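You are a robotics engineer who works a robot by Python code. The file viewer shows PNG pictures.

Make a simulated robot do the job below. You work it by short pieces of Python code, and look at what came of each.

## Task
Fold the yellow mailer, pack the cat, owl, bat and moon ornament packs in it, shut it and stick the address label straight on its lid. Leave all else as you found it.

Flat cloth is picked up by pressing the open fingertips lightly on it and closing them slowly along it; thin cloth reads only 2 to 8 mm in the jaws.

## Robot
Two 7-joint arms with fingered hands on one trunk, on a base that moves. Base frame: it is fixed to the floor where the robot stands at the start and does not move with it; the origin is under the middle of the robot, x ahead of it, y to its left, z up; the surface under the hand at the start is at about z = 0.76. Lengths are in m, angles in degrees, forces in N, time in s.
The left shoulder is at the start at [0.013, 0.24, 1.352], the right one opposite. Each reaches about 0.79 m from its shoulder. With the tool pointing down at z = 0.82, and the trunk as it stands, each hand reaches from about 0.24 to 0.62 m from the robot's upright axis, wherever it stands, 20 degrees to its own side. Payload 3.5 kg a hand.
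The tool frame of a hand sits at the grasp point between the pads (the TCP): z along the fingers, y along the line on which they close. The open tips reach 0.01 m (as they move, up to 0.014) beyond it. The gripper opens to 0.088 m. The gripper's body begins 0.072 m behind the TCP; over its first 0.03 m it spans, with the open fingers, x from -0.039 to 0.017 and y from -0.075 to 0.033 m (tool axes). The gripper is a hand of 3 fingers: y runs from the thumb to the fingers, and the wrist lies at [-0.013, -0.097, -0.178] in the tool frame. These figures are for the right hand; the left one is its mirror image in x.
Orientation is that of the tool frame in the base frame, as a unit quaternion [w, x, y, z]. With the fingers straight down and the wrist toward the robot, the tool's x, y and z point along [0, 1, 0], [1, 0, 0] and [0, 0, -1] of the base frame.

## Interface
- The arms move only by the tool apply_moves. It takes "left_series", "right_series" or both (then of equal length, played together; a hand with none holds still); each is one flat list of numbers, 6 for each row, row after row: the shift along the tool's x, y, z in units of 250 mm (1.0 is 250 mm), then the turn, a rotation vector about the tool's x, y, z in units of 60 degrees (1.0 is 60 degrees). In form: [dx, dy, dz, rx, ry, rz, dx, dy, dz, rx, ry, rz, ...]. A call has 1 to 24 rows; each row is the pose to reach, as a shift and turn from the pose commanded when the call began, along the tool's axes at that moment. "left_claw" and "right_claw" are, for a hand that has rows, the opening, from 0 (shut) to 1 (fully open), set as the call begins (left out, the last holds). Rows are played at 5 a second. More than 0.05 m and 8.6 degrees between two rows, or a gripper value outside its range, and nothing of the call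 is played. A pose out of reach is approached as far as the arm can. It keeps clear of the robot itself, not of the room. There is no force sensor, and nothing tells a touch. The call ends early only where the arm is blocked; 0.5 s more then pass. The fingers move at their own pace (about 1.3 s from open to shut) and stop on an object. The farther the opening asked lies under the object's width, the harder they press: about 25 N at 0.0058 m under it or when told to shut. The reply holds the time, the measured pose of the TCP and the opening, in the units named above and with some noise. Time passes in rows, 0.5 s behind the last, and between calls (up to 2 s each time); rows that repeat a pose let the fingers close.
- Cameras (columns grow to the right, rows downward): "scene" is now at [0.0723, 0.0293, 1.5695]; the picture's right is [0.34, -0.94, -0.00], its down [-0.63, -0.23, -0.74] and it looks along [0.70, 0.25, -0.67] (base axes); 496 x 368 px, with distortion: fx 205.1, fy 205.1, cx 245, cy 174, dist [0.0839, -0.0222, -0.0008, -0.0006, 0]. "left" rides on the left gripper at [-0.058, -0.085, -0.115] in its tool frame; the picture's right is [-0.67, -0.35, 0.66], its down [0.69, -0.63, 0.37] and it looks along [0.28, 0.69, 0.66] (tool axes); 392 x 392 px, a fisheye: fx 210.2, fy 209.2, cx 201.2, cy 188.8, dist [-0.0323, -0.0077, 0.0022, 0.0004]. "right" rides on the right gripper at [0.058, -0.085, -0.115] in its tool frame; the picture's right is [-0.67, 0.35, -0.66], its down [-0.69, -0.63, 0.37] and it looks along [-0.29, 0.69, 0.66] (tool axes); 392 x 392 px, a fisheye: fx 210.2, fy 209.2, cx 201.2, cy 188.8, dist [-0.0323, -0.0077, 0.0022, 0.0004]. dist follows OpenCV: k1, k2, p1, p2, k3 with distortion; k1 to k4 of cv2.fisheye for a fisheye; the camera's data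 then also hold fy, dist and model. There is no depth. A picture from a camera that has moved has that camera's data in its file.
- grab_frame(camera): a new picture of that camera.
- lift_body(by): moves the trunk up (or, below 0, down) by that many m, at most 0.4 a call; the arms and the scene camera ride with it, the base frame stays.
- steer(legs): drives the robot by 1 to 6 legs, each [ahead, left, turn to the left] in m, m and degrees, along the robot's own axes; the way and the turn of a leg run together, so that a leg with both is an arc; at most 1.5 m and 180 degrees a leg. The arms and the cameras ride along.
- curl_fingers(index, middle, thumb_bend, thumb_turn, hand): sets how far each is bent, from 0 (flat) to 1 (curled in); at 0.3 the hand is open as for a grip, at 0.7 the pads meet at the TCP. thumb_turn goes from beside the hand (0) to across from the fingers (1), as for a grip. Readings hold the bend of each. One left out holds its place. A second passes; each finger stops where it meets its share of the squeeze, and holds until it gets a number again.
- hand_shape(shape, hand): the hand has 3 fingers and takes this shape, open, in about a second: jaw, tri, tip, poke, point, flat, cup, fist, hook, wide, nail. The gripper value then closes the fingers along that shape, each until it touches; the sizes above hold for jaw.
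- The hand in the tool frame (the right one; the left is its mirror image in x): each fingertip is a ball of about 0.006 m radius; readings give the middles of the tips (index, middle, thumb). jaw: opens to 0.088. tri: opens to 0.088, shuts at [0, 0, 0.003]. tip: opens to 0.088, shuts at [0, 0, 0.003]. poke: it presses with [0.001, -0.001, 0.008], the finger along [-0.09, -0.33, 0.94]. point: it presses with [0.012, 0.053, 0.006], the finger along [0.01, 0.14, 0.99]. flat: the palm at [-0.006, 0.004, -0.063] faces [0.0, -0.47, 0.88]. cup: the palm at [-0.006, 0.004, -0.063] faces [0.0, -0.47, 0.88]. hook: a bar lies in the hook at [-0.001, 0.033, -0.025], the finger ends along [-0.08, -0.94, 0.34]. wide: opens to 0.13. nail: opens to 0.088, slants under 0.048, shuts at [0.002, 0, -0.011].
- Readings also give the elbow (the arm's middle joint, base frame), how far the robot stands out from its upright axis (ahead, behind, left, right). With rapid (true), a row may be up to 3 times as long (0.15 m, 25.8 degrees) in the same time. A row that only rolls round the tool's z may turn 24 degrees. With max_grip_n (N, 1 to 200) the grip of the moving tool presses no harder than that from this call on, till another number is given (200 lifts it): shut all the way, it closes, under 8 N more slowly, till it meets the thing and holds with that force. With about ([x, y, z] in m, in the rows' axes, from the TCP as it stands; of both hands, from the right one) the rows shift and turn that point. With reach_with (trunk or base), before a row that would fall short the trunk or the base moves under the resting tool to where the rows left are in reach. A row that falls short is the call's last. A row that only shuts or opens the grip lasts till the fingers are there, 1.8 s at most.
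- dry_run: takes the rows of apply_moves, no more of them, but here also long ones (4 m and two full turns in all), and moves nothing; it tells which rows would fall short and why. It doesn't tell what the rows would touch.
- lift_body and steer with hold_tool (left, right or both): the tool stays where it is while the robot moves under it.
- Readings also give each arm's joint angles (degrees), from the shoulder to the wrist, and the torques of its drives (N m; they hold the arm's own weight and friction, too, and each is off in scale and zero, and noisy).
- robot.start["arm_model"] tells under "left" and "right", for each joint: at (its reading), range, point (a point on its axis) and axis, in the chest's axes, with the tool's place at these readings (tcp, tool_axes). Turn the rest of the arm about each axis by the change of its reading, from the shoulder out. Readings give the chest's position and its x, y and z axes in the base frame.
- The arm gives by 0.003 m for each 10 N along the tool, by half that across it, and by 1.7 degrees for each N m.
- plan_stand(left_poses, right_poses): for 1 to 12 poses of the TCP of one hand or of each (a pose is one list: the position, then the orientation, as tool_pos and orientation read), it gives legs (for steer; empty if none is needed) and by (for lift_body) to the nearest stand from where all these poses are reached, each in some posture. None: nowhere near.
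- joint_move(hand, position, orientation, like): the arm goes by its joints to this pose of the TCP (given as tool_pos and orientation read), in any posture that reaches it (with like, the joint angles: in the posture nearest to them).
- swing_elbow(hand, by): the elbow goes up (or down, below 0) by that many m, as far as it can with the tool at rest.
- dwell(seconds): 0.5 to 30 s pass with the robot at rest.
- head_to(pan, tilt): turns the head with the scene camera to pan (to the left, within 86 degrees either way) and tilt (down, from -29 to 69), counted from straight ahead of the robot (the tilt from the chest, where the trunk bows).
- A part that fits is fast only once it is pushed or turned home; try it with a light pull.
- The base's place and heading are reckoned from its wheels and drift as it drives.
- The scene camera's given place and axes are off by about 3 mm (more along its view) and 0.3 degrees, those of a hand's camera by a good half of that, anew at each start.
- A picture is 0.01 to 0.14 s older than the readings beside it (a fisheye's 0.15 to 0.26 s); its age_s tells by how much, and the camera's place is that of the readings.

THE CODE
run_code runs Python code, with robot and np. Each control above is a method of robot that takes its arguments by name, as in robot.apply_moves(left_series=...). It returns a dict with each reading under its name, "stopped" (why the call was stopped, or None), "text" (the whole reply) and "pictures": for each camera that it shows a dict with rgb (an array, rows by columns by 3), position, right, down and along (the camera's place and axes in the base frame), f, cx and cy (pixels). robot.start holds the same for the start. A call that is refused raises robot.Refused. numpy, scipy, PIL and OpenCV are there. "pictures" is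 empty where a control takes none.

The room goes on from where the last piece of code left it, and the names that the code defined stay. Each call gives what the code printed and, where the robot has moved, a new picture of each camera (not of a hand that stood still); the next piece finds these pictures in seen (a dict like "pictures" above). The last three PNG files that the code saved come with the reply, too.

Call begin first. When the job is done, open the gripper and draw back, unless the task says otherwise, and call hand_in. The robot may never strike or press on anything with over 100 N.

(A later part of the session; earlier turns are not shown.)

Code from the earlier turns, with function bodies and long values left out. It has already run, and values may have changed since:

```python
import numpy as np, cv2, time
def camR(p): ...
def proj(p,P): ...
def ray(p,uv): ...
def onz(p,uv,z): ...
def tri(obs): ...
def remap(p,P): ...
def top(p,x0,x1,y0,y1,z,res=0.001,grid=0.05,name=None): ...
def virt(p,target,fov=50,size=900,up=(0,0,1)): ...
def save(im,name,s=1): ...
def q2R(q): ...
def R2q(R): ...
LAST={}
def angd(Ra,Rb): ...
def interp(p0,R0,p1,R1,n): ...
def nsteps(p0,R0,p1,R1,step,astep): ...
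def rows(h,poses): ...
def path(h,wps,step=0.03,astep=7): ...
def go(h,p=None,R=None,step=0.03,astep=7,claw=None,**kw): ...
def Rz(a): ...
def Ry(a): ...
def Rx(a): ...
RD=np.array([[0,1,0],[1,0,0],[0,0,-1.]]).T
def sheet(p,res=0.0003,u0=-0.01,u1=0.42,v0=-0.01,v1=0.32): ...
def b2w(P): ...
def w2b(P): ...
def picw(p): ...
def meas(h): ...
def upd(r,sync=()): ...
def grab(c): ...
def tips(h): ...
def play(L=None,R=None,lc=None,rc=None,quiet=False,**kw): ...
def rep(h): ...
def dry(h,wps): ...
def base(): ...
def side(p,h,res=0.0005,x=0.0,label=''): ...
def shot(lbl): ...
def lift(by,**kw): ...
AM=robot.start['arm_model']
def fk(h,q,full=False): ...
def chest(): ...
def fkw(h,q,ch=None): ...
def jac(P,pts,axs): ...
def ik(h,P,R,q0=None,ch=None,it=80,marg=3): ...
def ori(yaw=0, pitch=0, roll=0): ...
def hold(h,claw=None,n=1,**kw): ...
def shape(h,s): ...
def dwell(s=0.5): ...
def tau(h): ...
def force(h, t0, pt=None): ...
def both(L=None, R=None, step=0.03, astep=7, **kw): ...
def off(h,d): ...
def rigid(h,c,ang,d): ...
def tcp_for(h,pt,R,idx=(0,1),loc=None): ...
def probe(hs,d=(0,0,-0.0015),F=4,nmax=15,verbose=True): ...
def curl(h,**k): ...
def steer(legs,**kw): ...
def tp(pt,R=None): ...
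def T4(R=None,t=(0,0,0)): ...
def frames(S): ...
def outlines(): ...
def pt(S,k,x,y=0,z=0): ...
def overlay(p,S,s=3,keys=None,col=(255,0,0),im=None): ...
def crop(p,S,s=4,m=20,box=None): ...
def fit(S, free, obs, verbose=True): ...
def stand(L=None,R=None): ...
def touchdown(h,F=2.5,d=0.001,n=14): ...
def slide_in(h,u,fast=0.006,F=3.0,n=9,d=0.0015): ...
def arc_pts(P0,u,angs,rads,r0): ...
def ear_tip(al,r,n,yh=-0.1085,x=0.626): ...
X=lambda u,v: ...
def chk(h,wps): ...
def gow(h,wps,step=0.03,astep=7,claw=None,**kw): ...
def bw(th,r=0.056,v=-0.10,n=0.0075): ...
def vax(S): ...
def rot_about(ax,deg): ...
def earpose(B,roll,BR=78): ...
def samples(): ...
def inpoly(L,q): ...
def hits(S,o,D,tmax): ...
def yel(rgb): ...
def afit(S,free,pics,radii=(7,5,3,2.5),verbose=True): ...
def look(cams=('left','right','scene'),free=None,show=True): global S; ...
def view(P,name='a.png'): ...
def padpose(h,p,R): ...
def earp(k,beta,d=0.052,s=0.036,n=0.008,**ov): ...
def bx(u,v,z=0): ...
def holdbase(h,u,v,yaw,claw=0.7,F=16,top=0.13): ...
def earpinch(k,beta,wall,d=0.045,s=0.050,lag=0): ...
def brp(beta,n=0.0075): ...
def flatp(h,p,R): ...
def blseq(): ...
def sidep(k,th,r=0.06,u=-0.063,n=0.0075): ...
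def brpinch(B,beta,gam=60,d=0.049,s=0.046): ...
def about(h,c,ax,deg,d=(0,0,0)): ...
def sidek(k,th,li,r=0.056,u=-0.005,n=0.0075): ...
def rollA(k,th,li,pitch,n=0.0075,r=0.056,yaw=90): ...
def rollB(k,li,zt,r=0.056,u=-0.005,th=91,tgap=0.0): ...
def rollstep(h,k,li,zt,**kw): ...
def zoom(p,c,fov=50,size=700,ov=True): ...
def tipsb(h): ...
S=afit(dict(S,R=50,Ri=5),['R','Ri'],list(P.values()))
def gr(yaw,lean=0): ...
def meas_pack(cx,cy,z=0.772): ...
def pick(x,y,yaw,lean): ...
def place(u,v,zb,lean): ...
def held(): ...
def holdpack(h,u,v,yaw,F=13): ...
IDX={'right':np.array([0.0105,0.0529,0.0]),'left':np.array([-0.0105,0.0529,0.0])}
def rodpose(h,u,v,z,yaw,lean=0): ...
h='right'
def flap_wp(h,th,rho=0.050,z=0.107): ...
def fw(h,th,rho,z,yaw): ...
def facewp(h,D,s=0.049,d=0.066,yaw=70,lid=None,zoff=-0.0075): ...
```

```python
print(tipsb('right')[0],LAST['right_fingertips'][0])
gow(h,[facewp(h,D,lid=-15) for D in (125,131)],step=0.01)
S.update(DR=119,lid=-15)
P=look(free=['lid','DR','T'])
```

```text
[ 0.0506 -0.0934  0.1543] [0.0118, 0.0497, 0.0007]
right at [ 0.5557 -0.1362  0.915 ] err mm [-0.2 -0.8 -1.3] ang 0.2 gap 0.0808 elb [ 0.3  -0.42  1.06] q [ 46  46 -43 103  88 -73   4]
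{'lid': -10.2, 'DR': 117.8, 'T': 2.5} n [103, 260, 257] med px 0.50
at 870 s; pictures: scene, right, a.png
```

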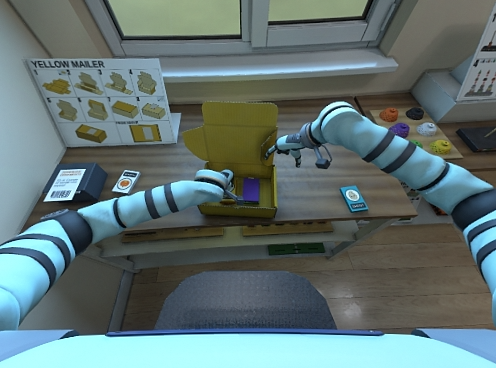

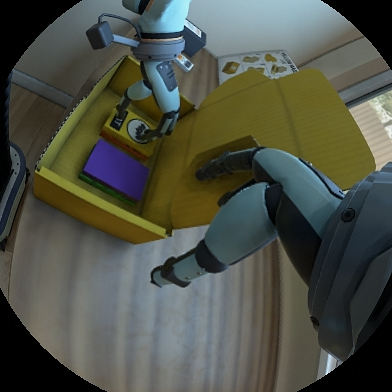

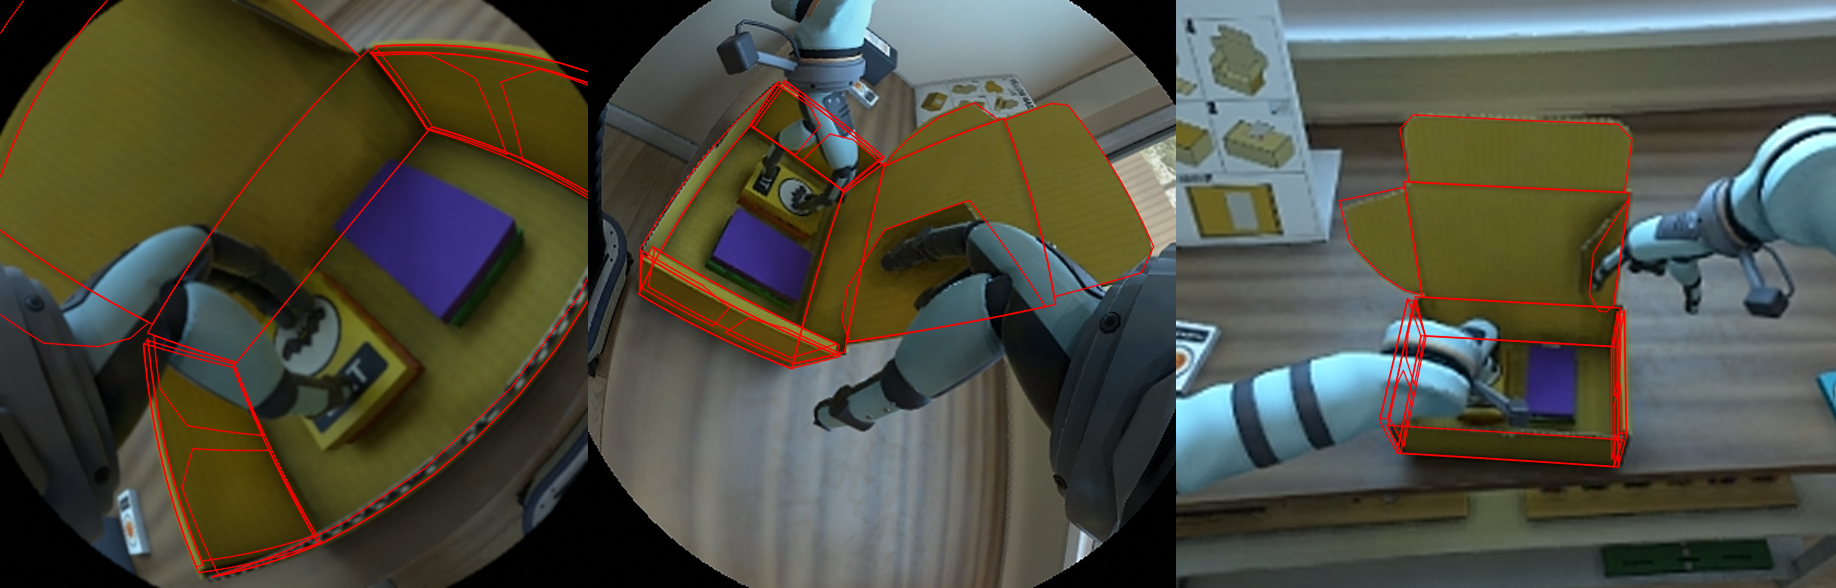

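```python
gow(h,[facewp(h,D,lid=-6) for D in (115,100,85,70,55)],step=0.012)
gow(h,[rodpose(h,-0.04,-0.17,0.24,45,0)],step=0.03)
S.update(DR=86,lid=-4)
P=look(free=['lid','DR','T','x','y','yaw'])
```

```text
right at [ 0.5421 -0.195   0.9103] err mm [-1.4  0.2 -0.9] ang 0.2 gap 0.0833 elb [ 0.27 -0.46  1.07] q [ 40  54 -39 104  93 -70  -5]
right at [ 0.4274 -0.2004  1.0005] err mm [-0.4 -0.2  0.5] ang 0.5 gap 0.0833 elb [ 0.21 -0.51  1.14] q [ 34  74 -31 141  84 -77  51]
{'lid': -5.7, 'DR': 85.1, 'T': 0.5, 'x': 0.5222, 'y': 0.0055, 'yaw': -7.0} n [98, 278, 260] med px 0.52
at 874 s; pictures: scene, right, left, a.png
```

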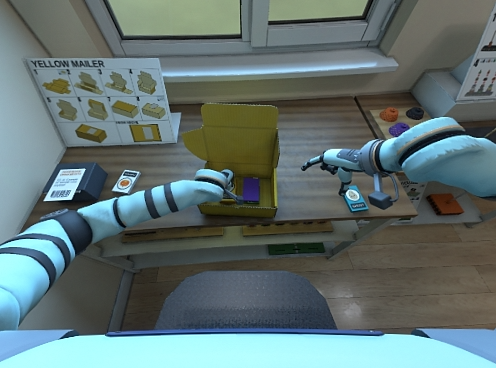

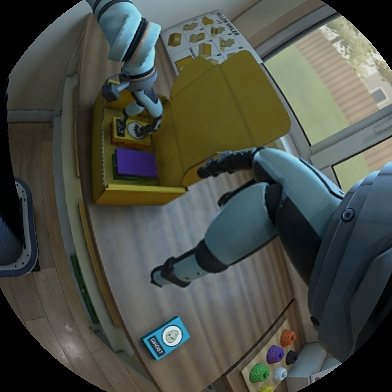

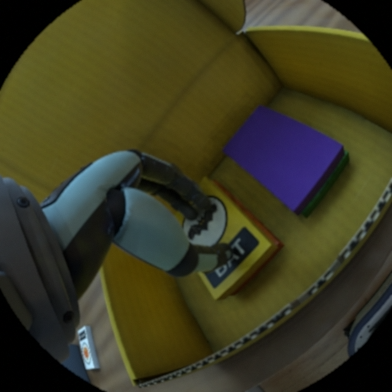

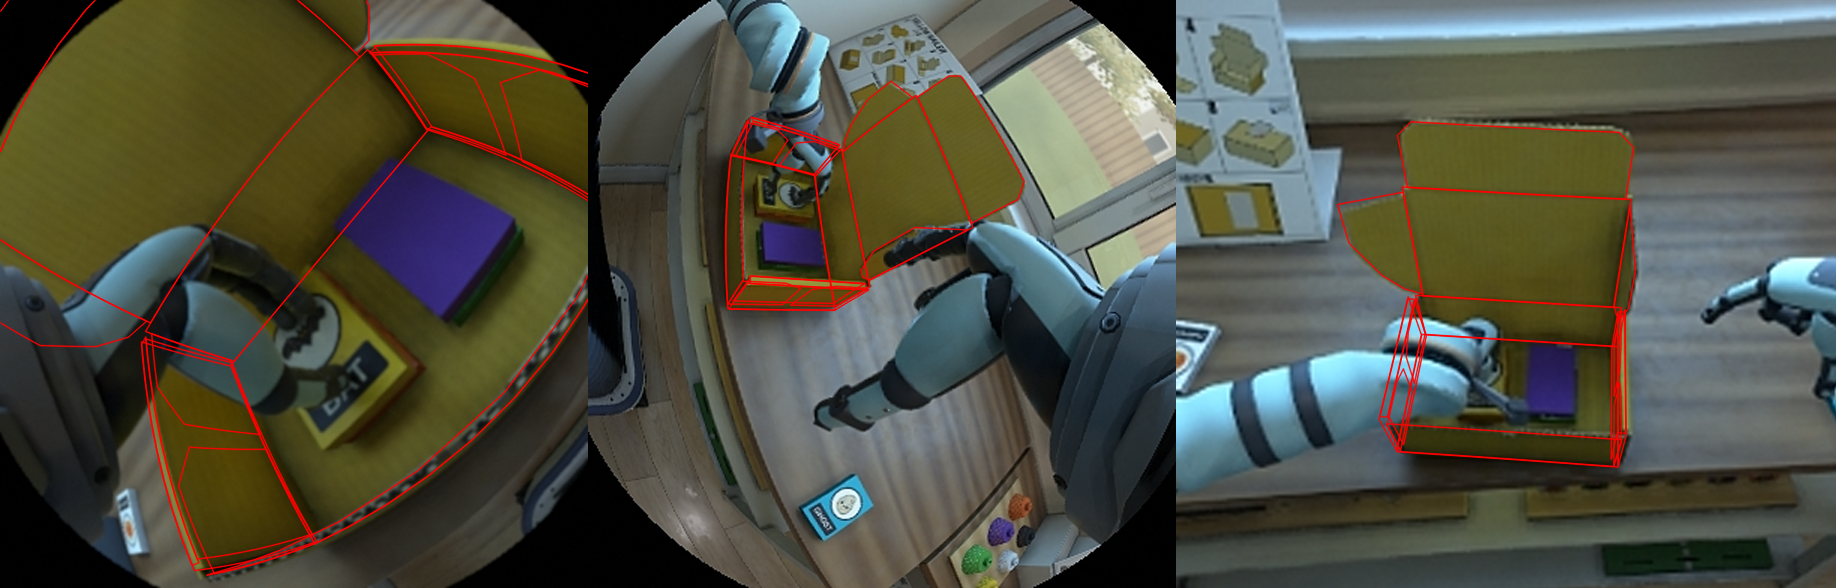

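```python
gow('left',[(off('left',(0,0,0.015)),None),(bx(-0.015,0.037,0.14),None),(bx(-0.03,0.22,0.22),ori(-50))],step=0.025)
shape('left','point'); shape('right','jaw')
curl('left',thumb_bend=0.35,thumb_turn=1.0)
def holdpack(h,u,v,yaw,F=13):
    Rr=ori(S['yaw']+yaw)
    sg=1 if h=='left' else -1
    gow(h,[(bx(-0.075,sg*0.16,0.22),ori(S['yaw']+yaw-sg*10)),(bx(u-0.045,v,0.14),Rr),(bx(u-0.005,v,0.09),Rr)],claw=0.45,max_grip_n=200)
    gow(h,[(bx(u,v,0.040),Rr)],step=0.012)
    probe([h],(0,0,-0.0015),F,verbose=False)
    rep(h); print(tipsb(h))
holdpack('right',0.006,-0.037,6)
h='left'
W=[rodpose(h,0.06,0.27,0.17,80,4),rodpose(h,0.11,0.23,0.115,95,4),flap_wp(h,-25)]
print(dry(h,W+[flap_wp(h,t) for t in range(-10,121,13)]))
print(LAST['left_fingertips'])
P=look(free=['lid','DR','T','x','y','yaw'])
```

```text
left at [0.5188 0.2265 0.9797] err mm [-0.5 -1.  -0.3] ang 0.3 gap 0.0398 elb [0.26 0.51 1.16] q [ 36  77 -35 121  97 -62  17]
right at [ 0.5174 -0.0321  0.8479] err mm [-1.2 -0.8 -2.1] ang 0.3 gap 0.0396 elb [ 0.28 -0.29  0.97] q [  36   16  -51  104   38 -109   96]
right at [ 0.5203 -0.0318  0.7995] err mm [-3.3  0.2 -0.5] ang 0.3 gap 0.0396 elb [ 0.28 -0.3   0.96] q [ 36  17 -56  97  32 -97  95]
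right at [ 0.5221 -0.0319  0.7963] err mm [-1.5  0.   3.8] ang 0.4 gap 0.04 elb [ 0.28 -0.29  0.97] q [ 36  17 -56  96  31 -96  94]
[[ 0.0301 -0.0285  0.0327]
 [ 0.0307 -0.0438  0.0319]
 [-0.0227 -0.04    0.0327]]
left hand would fall short: row 2 (row 2: the arm is stretched; short by 0.006 m and 1.0 degrees; another posture of the arm reaches the last pose; with reach_with the robot looks for a place from which the rows are in reach)
[[-0.0124, 0.0529, -0.0004], [0.008, -0.0065, -0.048], [-0.0007, -0.0453, 0.0036]]
{'lid': -6.5, 'DR': 87.9, 'T': 3.9, 'x': 0.5228, 'y': 0.001, 'yaw': -5.2} n [261, 129, 282] med px 0.90
at 890 s; pictures: scene, right, left, a.png
```

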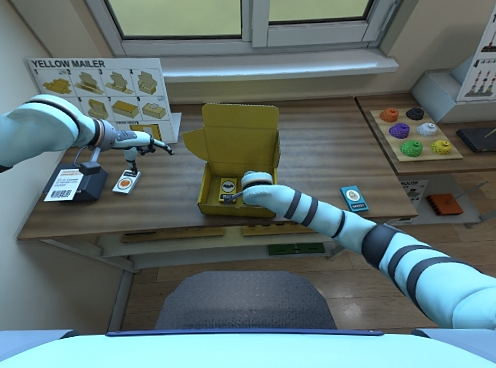

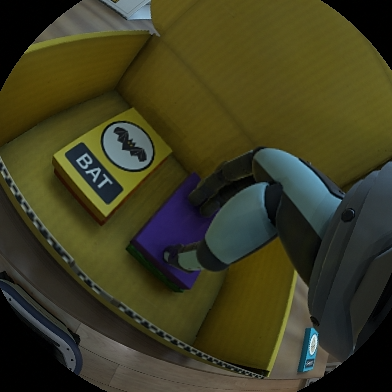

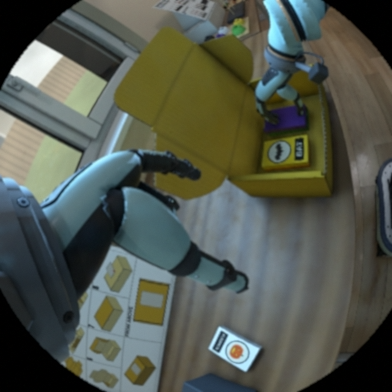

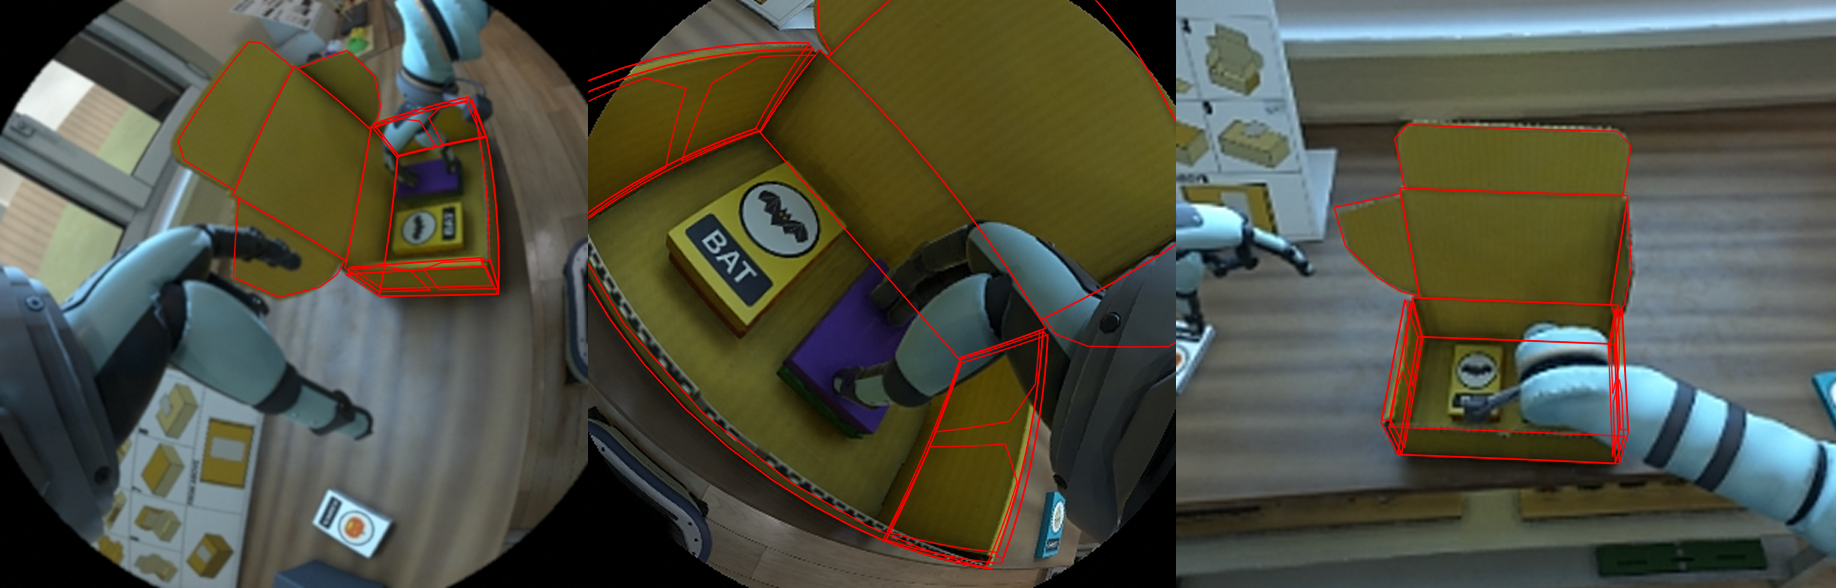

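```python
S.update(yaw=-6.0,y=0.003,x=0.5225,lid=-5,T=2)
def flap_wp(h,th,rho=0.050,z=0.110):
    sg=-1 if h=='right' else 1
    D=th+9; du=-0.007*np.cos(np.radians(D))*np.clip(D/38,0,1)
    u=0.083+du-rho*np.sin(np.radians(th)); v=sg*(0.109+rho*np.cos(np.radians(th)))
    return rodpose(h,u,v,z,np.interp(th,[0,110],[85,60]),np.interp(th,[-10,30],[9,4]))
W=[rodpose(h,0.06,0.26,0.17,70,6),rodpose(h,0.108,0.215,0.12,80,9),flap_wp(h,-27)]
print(dry(h,W+[flap_wp(h,t) for t in range(-10,121,13)]))
gow(h,W,step=0.025)
P=look(free=['lid','DL'],show=False); view(P,'b.png')
gow(h,[flap_wp(h,t) for t in range(-15,51,8)],step=0.01)
S.update(DL=55,lid=2)
P=look(free=['lid','DL','T'])
```

```text
every row is in reach
left at [0.6544 0.1972 0.872 ] err mm [-0.5 -0.1  0.4] ang 0.2 gap 0.0833 elb [0.37 0.38 1.08] q [ 51  42 -39  64 116 -81 -55]
{'lid': -2.9, 'DL': 2.1} n [266, 113, 283] med px 0.53
left at [0.5785 0.1931 0.8713] err mm [-1.2 -0.5  0.6] ang 0.2 gap 0.0815 elb [0.32 0.44 1.07] q [ 41  54 -42  90 108 -69 -32]
{'lid': 4.7, 'DL': 56.8, 'T': 3.3} n [287, 111, 293] med px 1.00
at 896 s; pictures: scene, left, b.png, a.png
```

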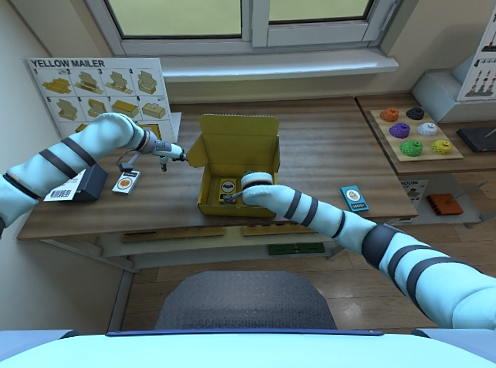

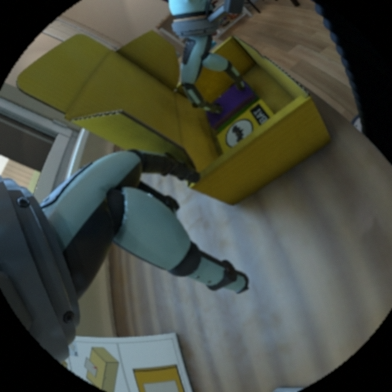

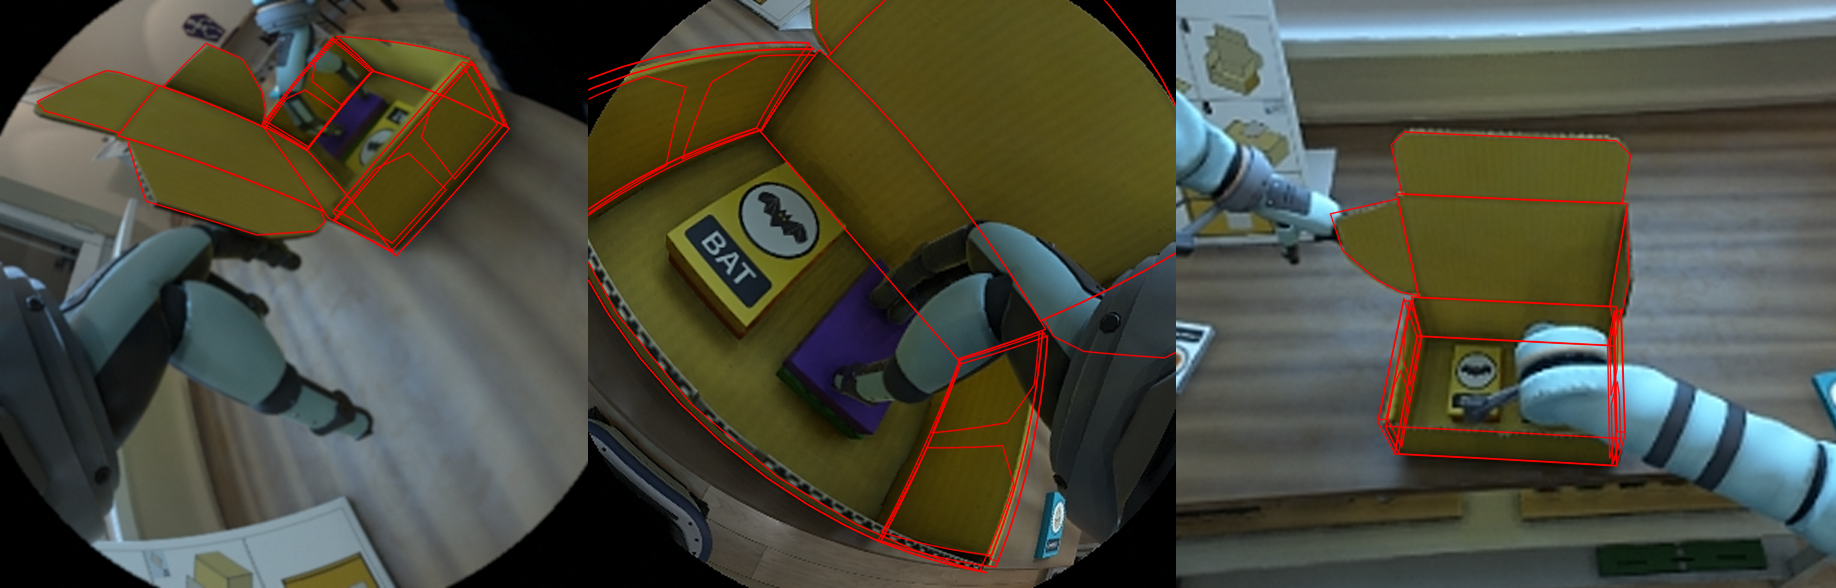

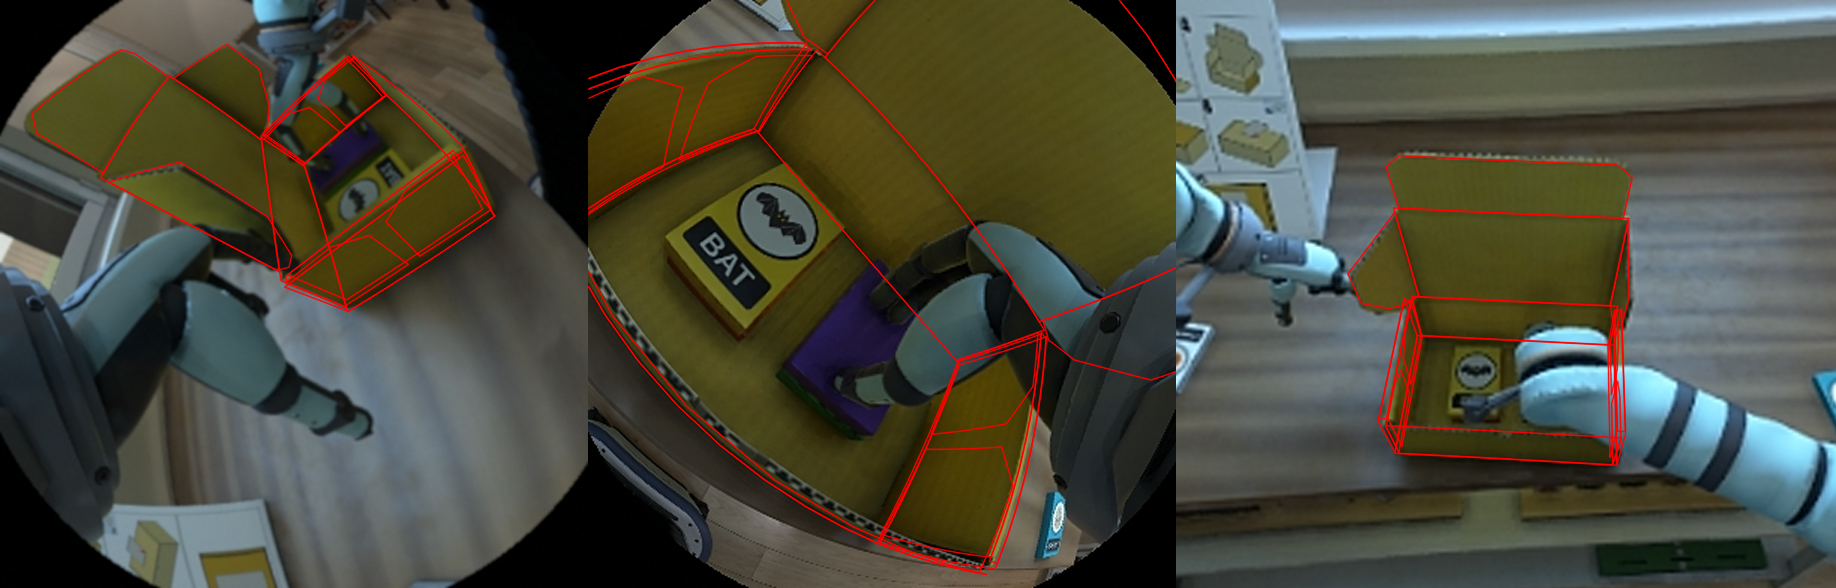

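```python
gow(h,[flap_wp(h,t) for t in range(57,86,7)],step=0.01)
gow(h,[flap_wp(h,t) for t in (70,55,40,28)],step=0.015)
gow(h,[facewp(h,D) for D in (38,50,62,72,82,92,100,108,114,120)],step=0.01)
S.update(DL=114,lid=-12)
P=look(free=['lid','DL','T'])
print(tipsb('left')[0],LAST['left_fingertips'][0])
```

```text
left at [0.5598 0.1662 0.8712] err mm [-1.3  0.5  0.5] ang 0.3 gap 0.0812 elb [0.31 0.44 1.07] q [ 39  54 -44  99  95 -64 -16]
left at [0.5973 0.2018 0.8713] err mm [-0.5 -1.5  0.5] ang 0.2 gap 0.0828 elb [0.33 0.43 1.08] q [ 44  52 -42  82 114 -75 -41]
left at [0.5835 0.1421 0.9171] err mm [-0.9  0.5 -0.9] ang 0.3 gap 0.0799 elb [0.34 0.43 1.09] q [ 48  53 -45  96 102 -69 -16]
{'lid': -9.5, 'DL': 109.3, 'T': 6.1} n [238, 125, 304] med px 0.51
[0.0526 0.0937 0.1546] [-0.0115, 0.0501, 0.0005]
at 901 s; pictures: scene, left, a.png
```

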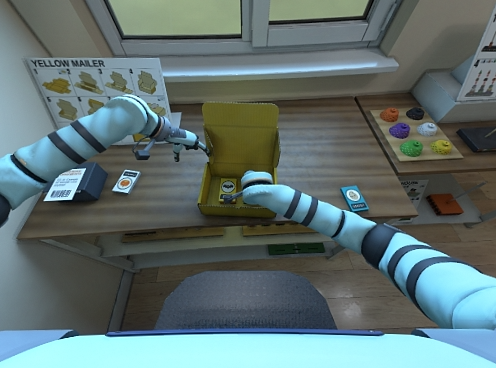

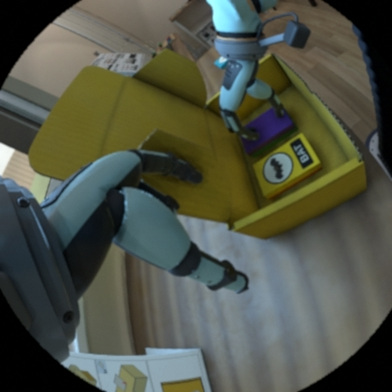

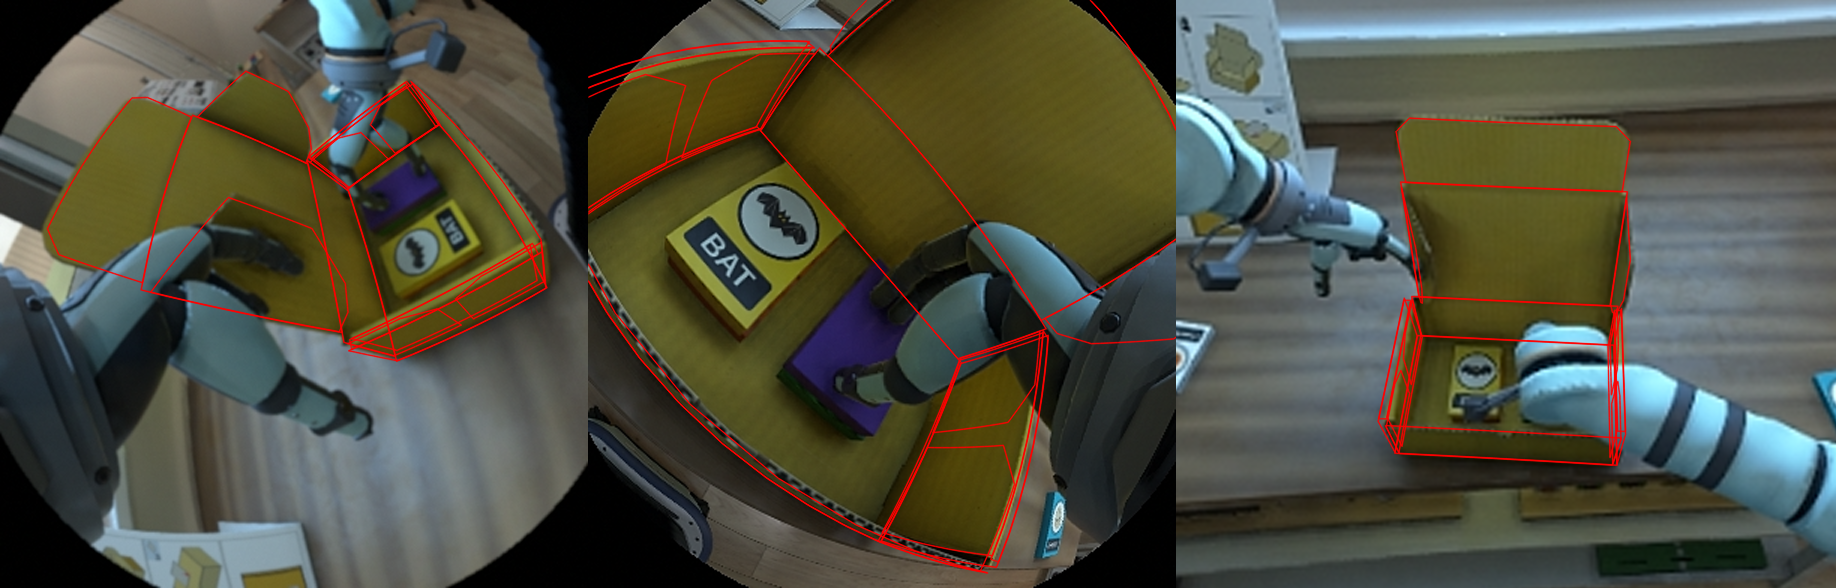

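```python
gow(h,[facewp(h,D,lid=-15) for D in (125,)],step=0.01)
gow(h,[facewp(h,D,lid=-6) for D in (115,100,85,70,55)],step=0.012)
gow(h,[rodpose(h,-0.03,0.19,0.22,45,0)],step=0.03)
S.update(DL=82,lid=-5,T=2)
P=look(free=['lid','DL','DR','T','x','y','yaw'])
save(zoom(P['scene'],bx(0.05,0,0.15),35,800,ov=False) ,'b.png')
```

```text
left at [0.5839 0.1397 0.9165] err mm [-0.5  2.1 -0.5] ang 0.5 gap 0.0799 elb [0.34 0.42 1.1 ] q [ 48  52 -45  96 102 -69 -15]
left at [0.587  0.193  0.9105] err mm [-0.2 -0.9 -0.7] ang 0.3 gap 0.0829 elb [0.32 0.45 1.1 ] q [ 44  57 -42  93 108 -70 -24]
left at [0.4864 0.2427 0.9793] err mm [-1.  -0.1 -0.7] ang 0.3 gap 0.0829 elb [0.23 0.52 1.19] q [ 31  85 -34 126  97 -56  14]
{'lid': -8.8, 'DL': 78.7, 'DR': 88.4, 'T': 11.0, 'x': 0.5218, 'y': 0.0011, 'yaw': -5.1} n [262, 126, 296] med px 0.66
at 906 s; pictures: scene, left, a.png, b.png
```

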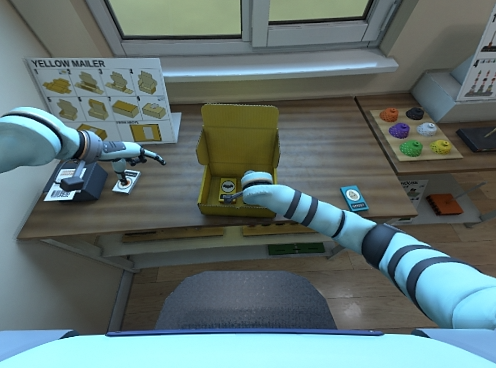

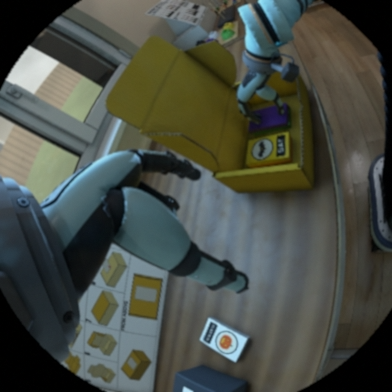

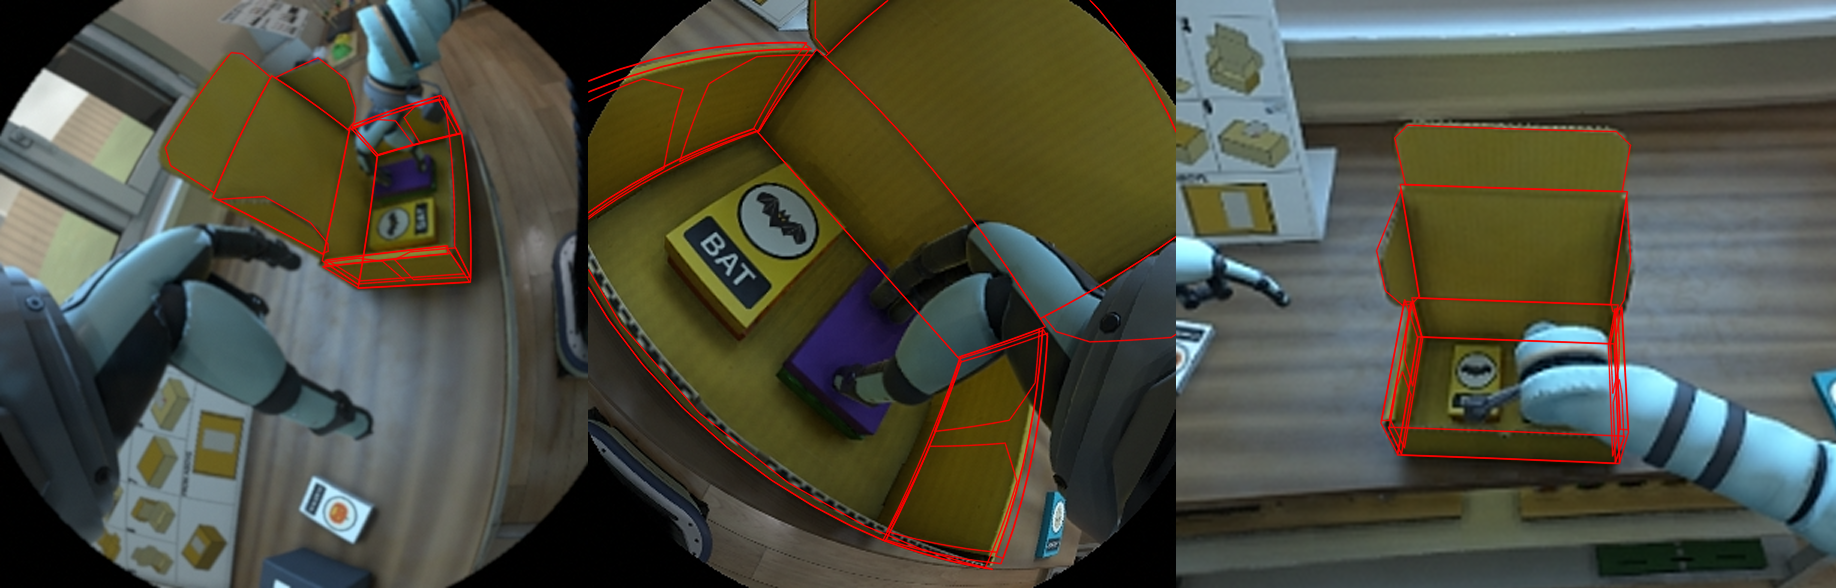

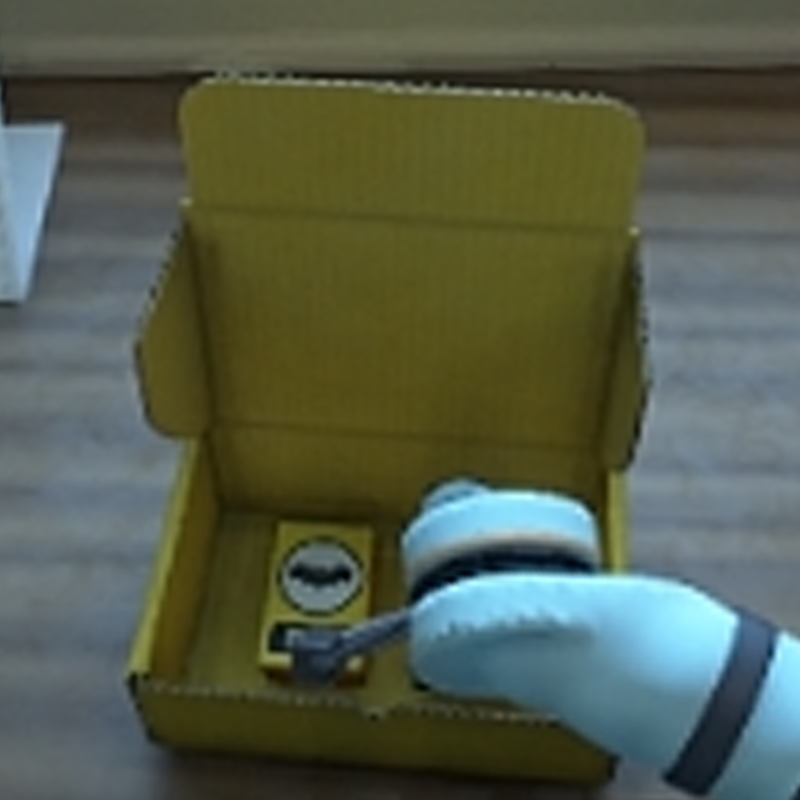

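```python
S.update(yaw=-6.0,y=0.003,x=0.5225,lid=-5,T=2)
gow(h,[facewp(h,55,lid=-6)],step=0.025)
gow(h,[facewp(h,D) for D in (70,82,92,100,108,114,120)]+[facewp(h,D,lid=-15) for D in (125,130.5)],step=0.01)
gow(h,[facewp(h,D,lid=-6) for D in (115,100,85,70,55)],step=0.012)
gow(h,[rodpose(h,-0.03,0.19,0.22,45,0)],step=0.03)
gow('right',[(off('right',(0,0,0.015)),None),(bx(-0.005,-0.037,0.09),None),(bx(-0.05,-0.037,0.15),None),(bx(-0.075,-0.14,0.22),ori(20))],step=0.025)
shape('left','jaw')
S.update(DL=83)
P=look(free=['lid','DL','DR','T','x','y','yaw'])
```

```text
left at [0.5857 0.1943 0.9112] err mm [-1.4  0.4 -0. ] ang 0.3 gap 0.0829 elb [0.33 0.45 1.1 ] q [ 45  58 -43  94 109 -69 -25]
left at [0.5858 0.1337 0.9156] err mm [-0.3  0.4 -0.8] ang 0.3 gap 0.0798 elb [0.35 0.42 1.09] q [ 50  52 -47  95 102 -69 -15]
left at [0.5867 0.1919 0.9108] err mm [-0.5 -1.9 -0.4] ang 0.3 gap 0.083 elb [0.33 0.45 1.1 ] q [ 45  57 -43  93 109 -69 -25]
left at [0.4879 0.2438 0.9797] err mm [ 0.5  0.9 -0.3] ang 0.2 gap 0.083 elb [0.23 0.53 1.19] q [ 32  86 -35 126  98 -55  13]
right at [ 0.4302 -0.1292  0.9781] err mm [-3.  -0.8 -1.9] ang 0.5 gap 0.039 elb [ 0.24 -0.37  0.97] q [  26   29  -27  142   76 -134   83]
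{'lid': -6.2, 'DL': 90.3, 'DR': 87.7, 'T': 2.3, 'x': 0.5211, 'y': 0.0031, 'yaw': -5.3} n [302, 292, 332] med px 0.73
at 919 s; pictures: scene, right, a.png
```

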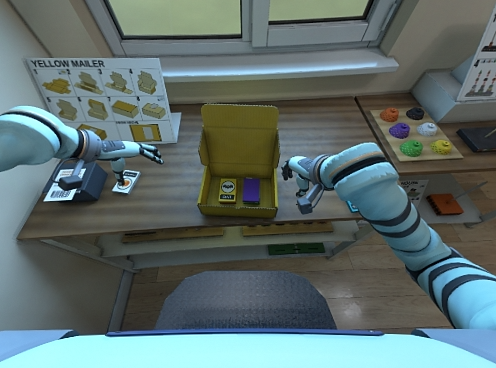

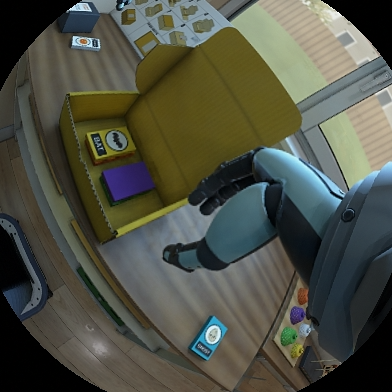

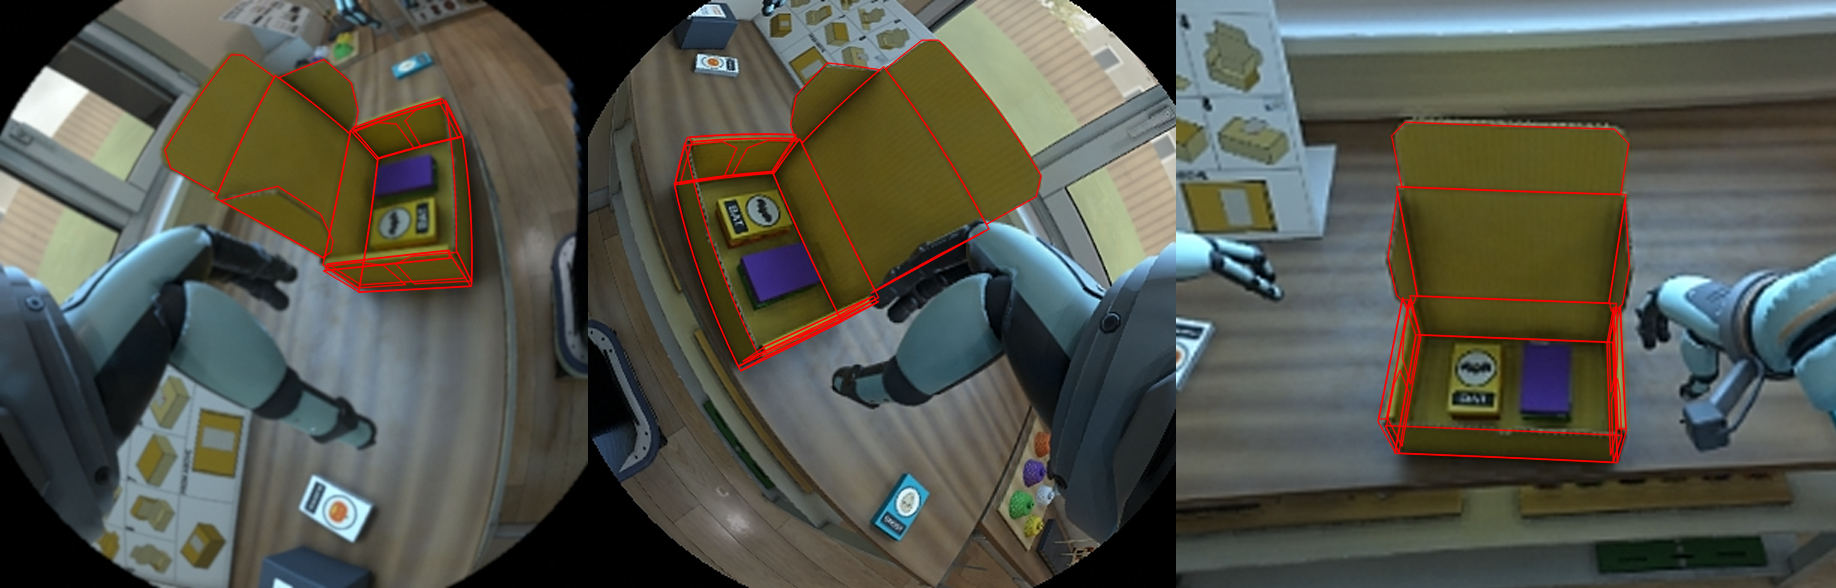

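```python
S.update(yaw=-5.8,y=0.003,x=0.522,lid=-5.5,T=2,DL=88,DR=87)
print(S)
def tuckpose(lid,T,t=0.050,v=-0.02,extra=0):
    S2=dict(S); S2.update(lid=lid,T=T)
    ang=S['B']-90+lid+T+extra
    R=ori(S['yaw'],ang)
    p=pt(S2,'T',t,v,0)
    return (p-R@np.array([0,0,0.003]),R)
print(pt(S,'T',0.05,-0.02,0))
TK=[(-5.5,2,8),(-3,15,3),(0,28,0),(3,40,0),(4,52,0),(4,64,0),(4,76,-1),(3,88,-3),(2,99,-5)]
W=[tuckpose(l,T,extra=e) for l,T,e in TK]
p0,R0=W[0]
pre=[(bx(-0.04,-0.12,0.33),ori(10,20)),(p0-R0[:,2]*0.045,R0)]
print(dry('right',pre+W))
q=None
for p,R in pre+W:
    q,e,a,pts=ik('right',p,R,q); print(p,np.round(q).astype(int),round(e,4),round(a,1),'elb',pts[3].round(2),'wr',pts[5].round(2))
print(AM['right']['range'])
```

```text
{'x': 0.522, 'y': 0.003, 'yaw': -5.8, 'F': 88.0, 'BR': 90, 'R': 90.7, 'B': 88.7, 'lid': -5.5, 'FR': 90, 'FL': 90, 'BL': 90, 'L': 87.9, 'Li': 180, 'Ri': 180, 'T': 2, 'DL': 88, 'DR': 87}
[ 0.6211 -0.0272  1.0383]
right hand would fall short: row 1 (row 1: the arm would meet the robot's body; short by 0.073 m and 13.0 degrees; another posture of the arm reaches the last pose; with reach_with the robot looks for a place from which the rows are in reach)
[ 0.4701 -0.1123  1.09  ] [  29  -20  -10  141   35 -141   45] 0.0165 1.5 elb [ 0.24 -0.12  0.96] wr [ 0.34 -0.14  1.23]
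[ 0.6184 -0.0269  1.0862] [  58  -19   -1   93   23 -133   66] 0.0 0.0 elb [ 0.33 -0.11  1.05] wr [ 0.51 -0.03  1.26]
[ 0.6209 -0.0271  1.0413] [  52  -16   -7   92   22 -126   66] 0.0001 0.0 elb [ 0.32 -0.12  1.02] wr [ 0.51 -0.03  1.21]
[ 0.6005 -0.0251  1.0411] [  43  -13  -18  103   16 -120   67] 0.0003 0.0 elb [ 0.3  -0.14  0.99] wr [ 0.46 -0.02  1.19]
[ 0.579  -0.0229  1.0368] [  36   -5  -32  112    5 -110   71] 0.0 0.0 elb [ 0.27 -0.18  0.96] wr [ 0.41 -0.02  1.15]
[ 0.5599 -0.021   1.029 ] [ 31   4 -45 116 -12 -99  80] 0.0 0.0 elb [ 0.26 -0.23  0.95] wr [ 0.37 -0.01  1.1 ]
[ 0.5493 -0.0199  1.0199] [ 29  10 -55 114 -29 -93  92] 0.0 0.0 elb [ 0.25 -0.26  0.94] wr [ 0.35 -0.01  1.04]
[ 0.544  -0.0193  1.0103] [ 29  13 -61 108 -46 -90 104] 0.0 0.0 elb [ 0.24 -0.28  0.94] wr [ 0.34 -0.01  0.99]
[ 0.5407 -0.019   0.9998] [ 29  14 -65 100 -59 -91 117] 0.0 0.0 elb [ 0.24 -0.28  0.94] wr [ 0.35 -0.01  0.94]
[ 0.5422 -0.0192  0.9898] [ 30  13 -66  90 -69 -95 129] 0.0001 0.0 elb [ 0.25 -0.27  0.94] wr [ 0.36 -0.01  0.9 ]
[ 0.5455 -0.0195  0.9808] [  30   11  -66   80  -76 -100  140] 0.0001 0.0 elb [ 0.25 -0.26  0.94] wr [ 0.38 -0.02  0.87]
[[-66.0, 170.0], [-23.0, 147.0], [-147.0, 147.0], [2.0, 144.0], [-164.0, 164.0], [-164.0, 164.0], [-172.0, 172.0]]
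at 919 s; pictures: scene
```

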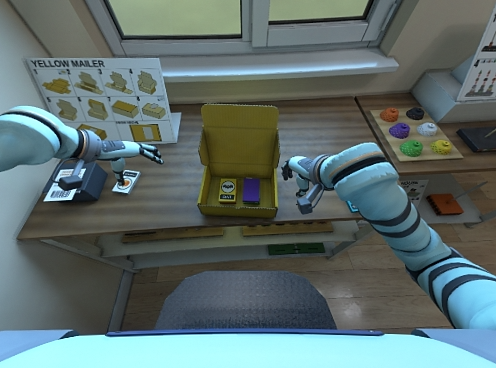

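```python
pre=[([0.50,-0.24,1.02],ori(30,10)),([0.60,-0.16,1.10],ori(15,10)),(p0-R0[:,2]*0.055,R0)]
d=dry('right',pre+W); print(d)
if d.startswith('every'):
    gow('right',pre,step=0.03,claw=0.55)
    P=look(free=['lid','T','x','y','yaw'])
```

```text
every row is in reach
right at [ 0.6166 -0.0265  1.0942] err mm [-1.3  0.3 -2. ] ang 0.2 gap 0.047 elb [ 0.4  -0.24  1.1 ] q [  68   13  -32   95   73 -142  108]
{'lid': -7.8, 'T': 3.2, 'x': 0.5203, 'y': 0.0024, 'yaw': -5.5} n [299, 217, 337] med px 0.91
at 923 s; pictures: scene, right, left, a.png
```

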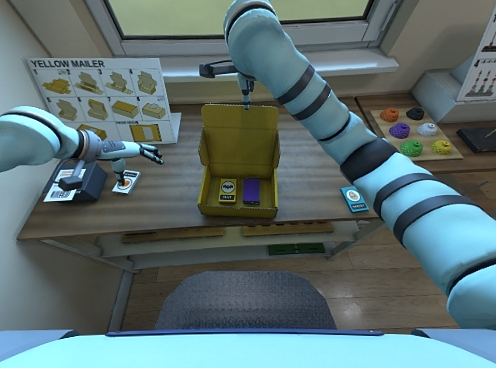

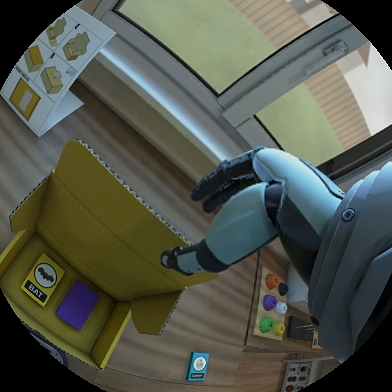

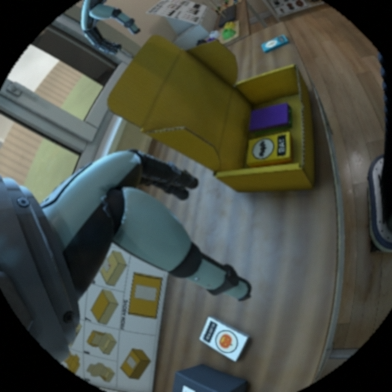

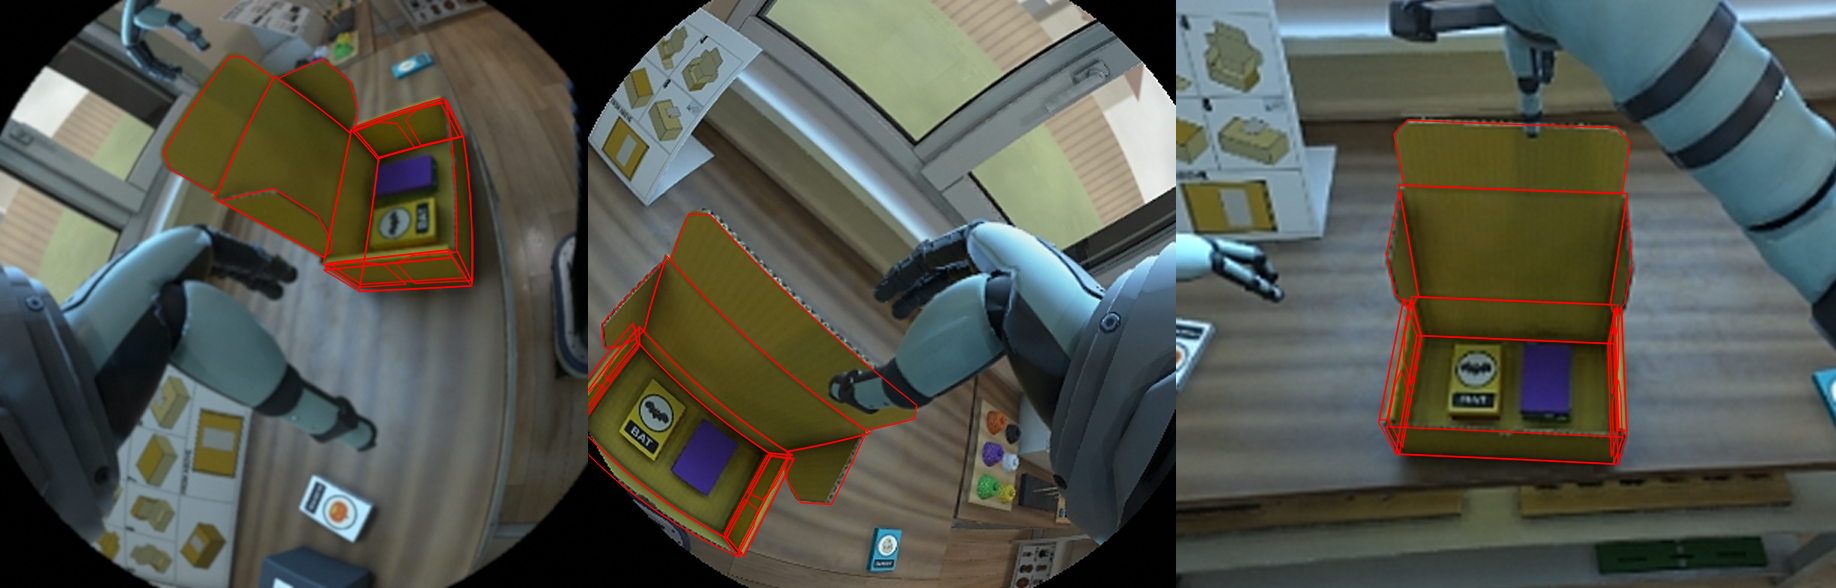

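```python
S.update(x=0.5215,y=0.003,yaw=-5.7,lid=-6.5,T=2)
TK=[(-6.5,2,6),(-4,15,3),(-1,28,0),(2,40,0),(4,52,0),(4,64,0),(4,76,-1),(3,88,-3),(2,99,-5)]
W=[tuckpose(l,T,extra=e) for l,T,e in TK]
print(dry('right',W))
gow('right',W[:1],step=0.015)
hold('right',0.0,n=3,max_grip_n=200); rep('right'); print(LAST['right_fingertips'])
gow('right',W[1:5],step=0.008,astep=4)
S.update(lid=4,T=52)
P=look(free=['lid','T','x','y','yaw'])
```

```text
every row is in reach
right at [ 0.6225 -0.0269  1.0389] err mm [-1.6  0.4 -1.9] ang 0.2 gap 0.047 elb [ 0.39 -0.24  1.08] q [  64   13  -36   91   66 -131  102]
right at [ 0.6225 -0.0269  1.039 ] err mm [-1.6  0.4 -1.8] ang 0.2 gap 0.0001 elb [ 0.39 -0.24  1.08] q [  64   13  -36   91   66 -131  102]
[[0.0047, 0.0026, 0.0042], [-0.0076, 0.0045, 0.0027], [0.0003, -0.0061, 0.0021]]
right at [ 0.5443 -0.0194  1.0236] err mm [-4.6  0.5  3.7] ang 0.4 gap 0.0001 elb [ 0.35 -0.3   1.03] q [  53   22  -75  116    3 -126  126]
{'lid': 10.8, 'T': 32.7, 'x': 0.5234, 'y': 0.003, 'yaw': -4.3} n [290, 98, 231] med px 0.57
at 930 s; pictures: scene, right, a.png
```

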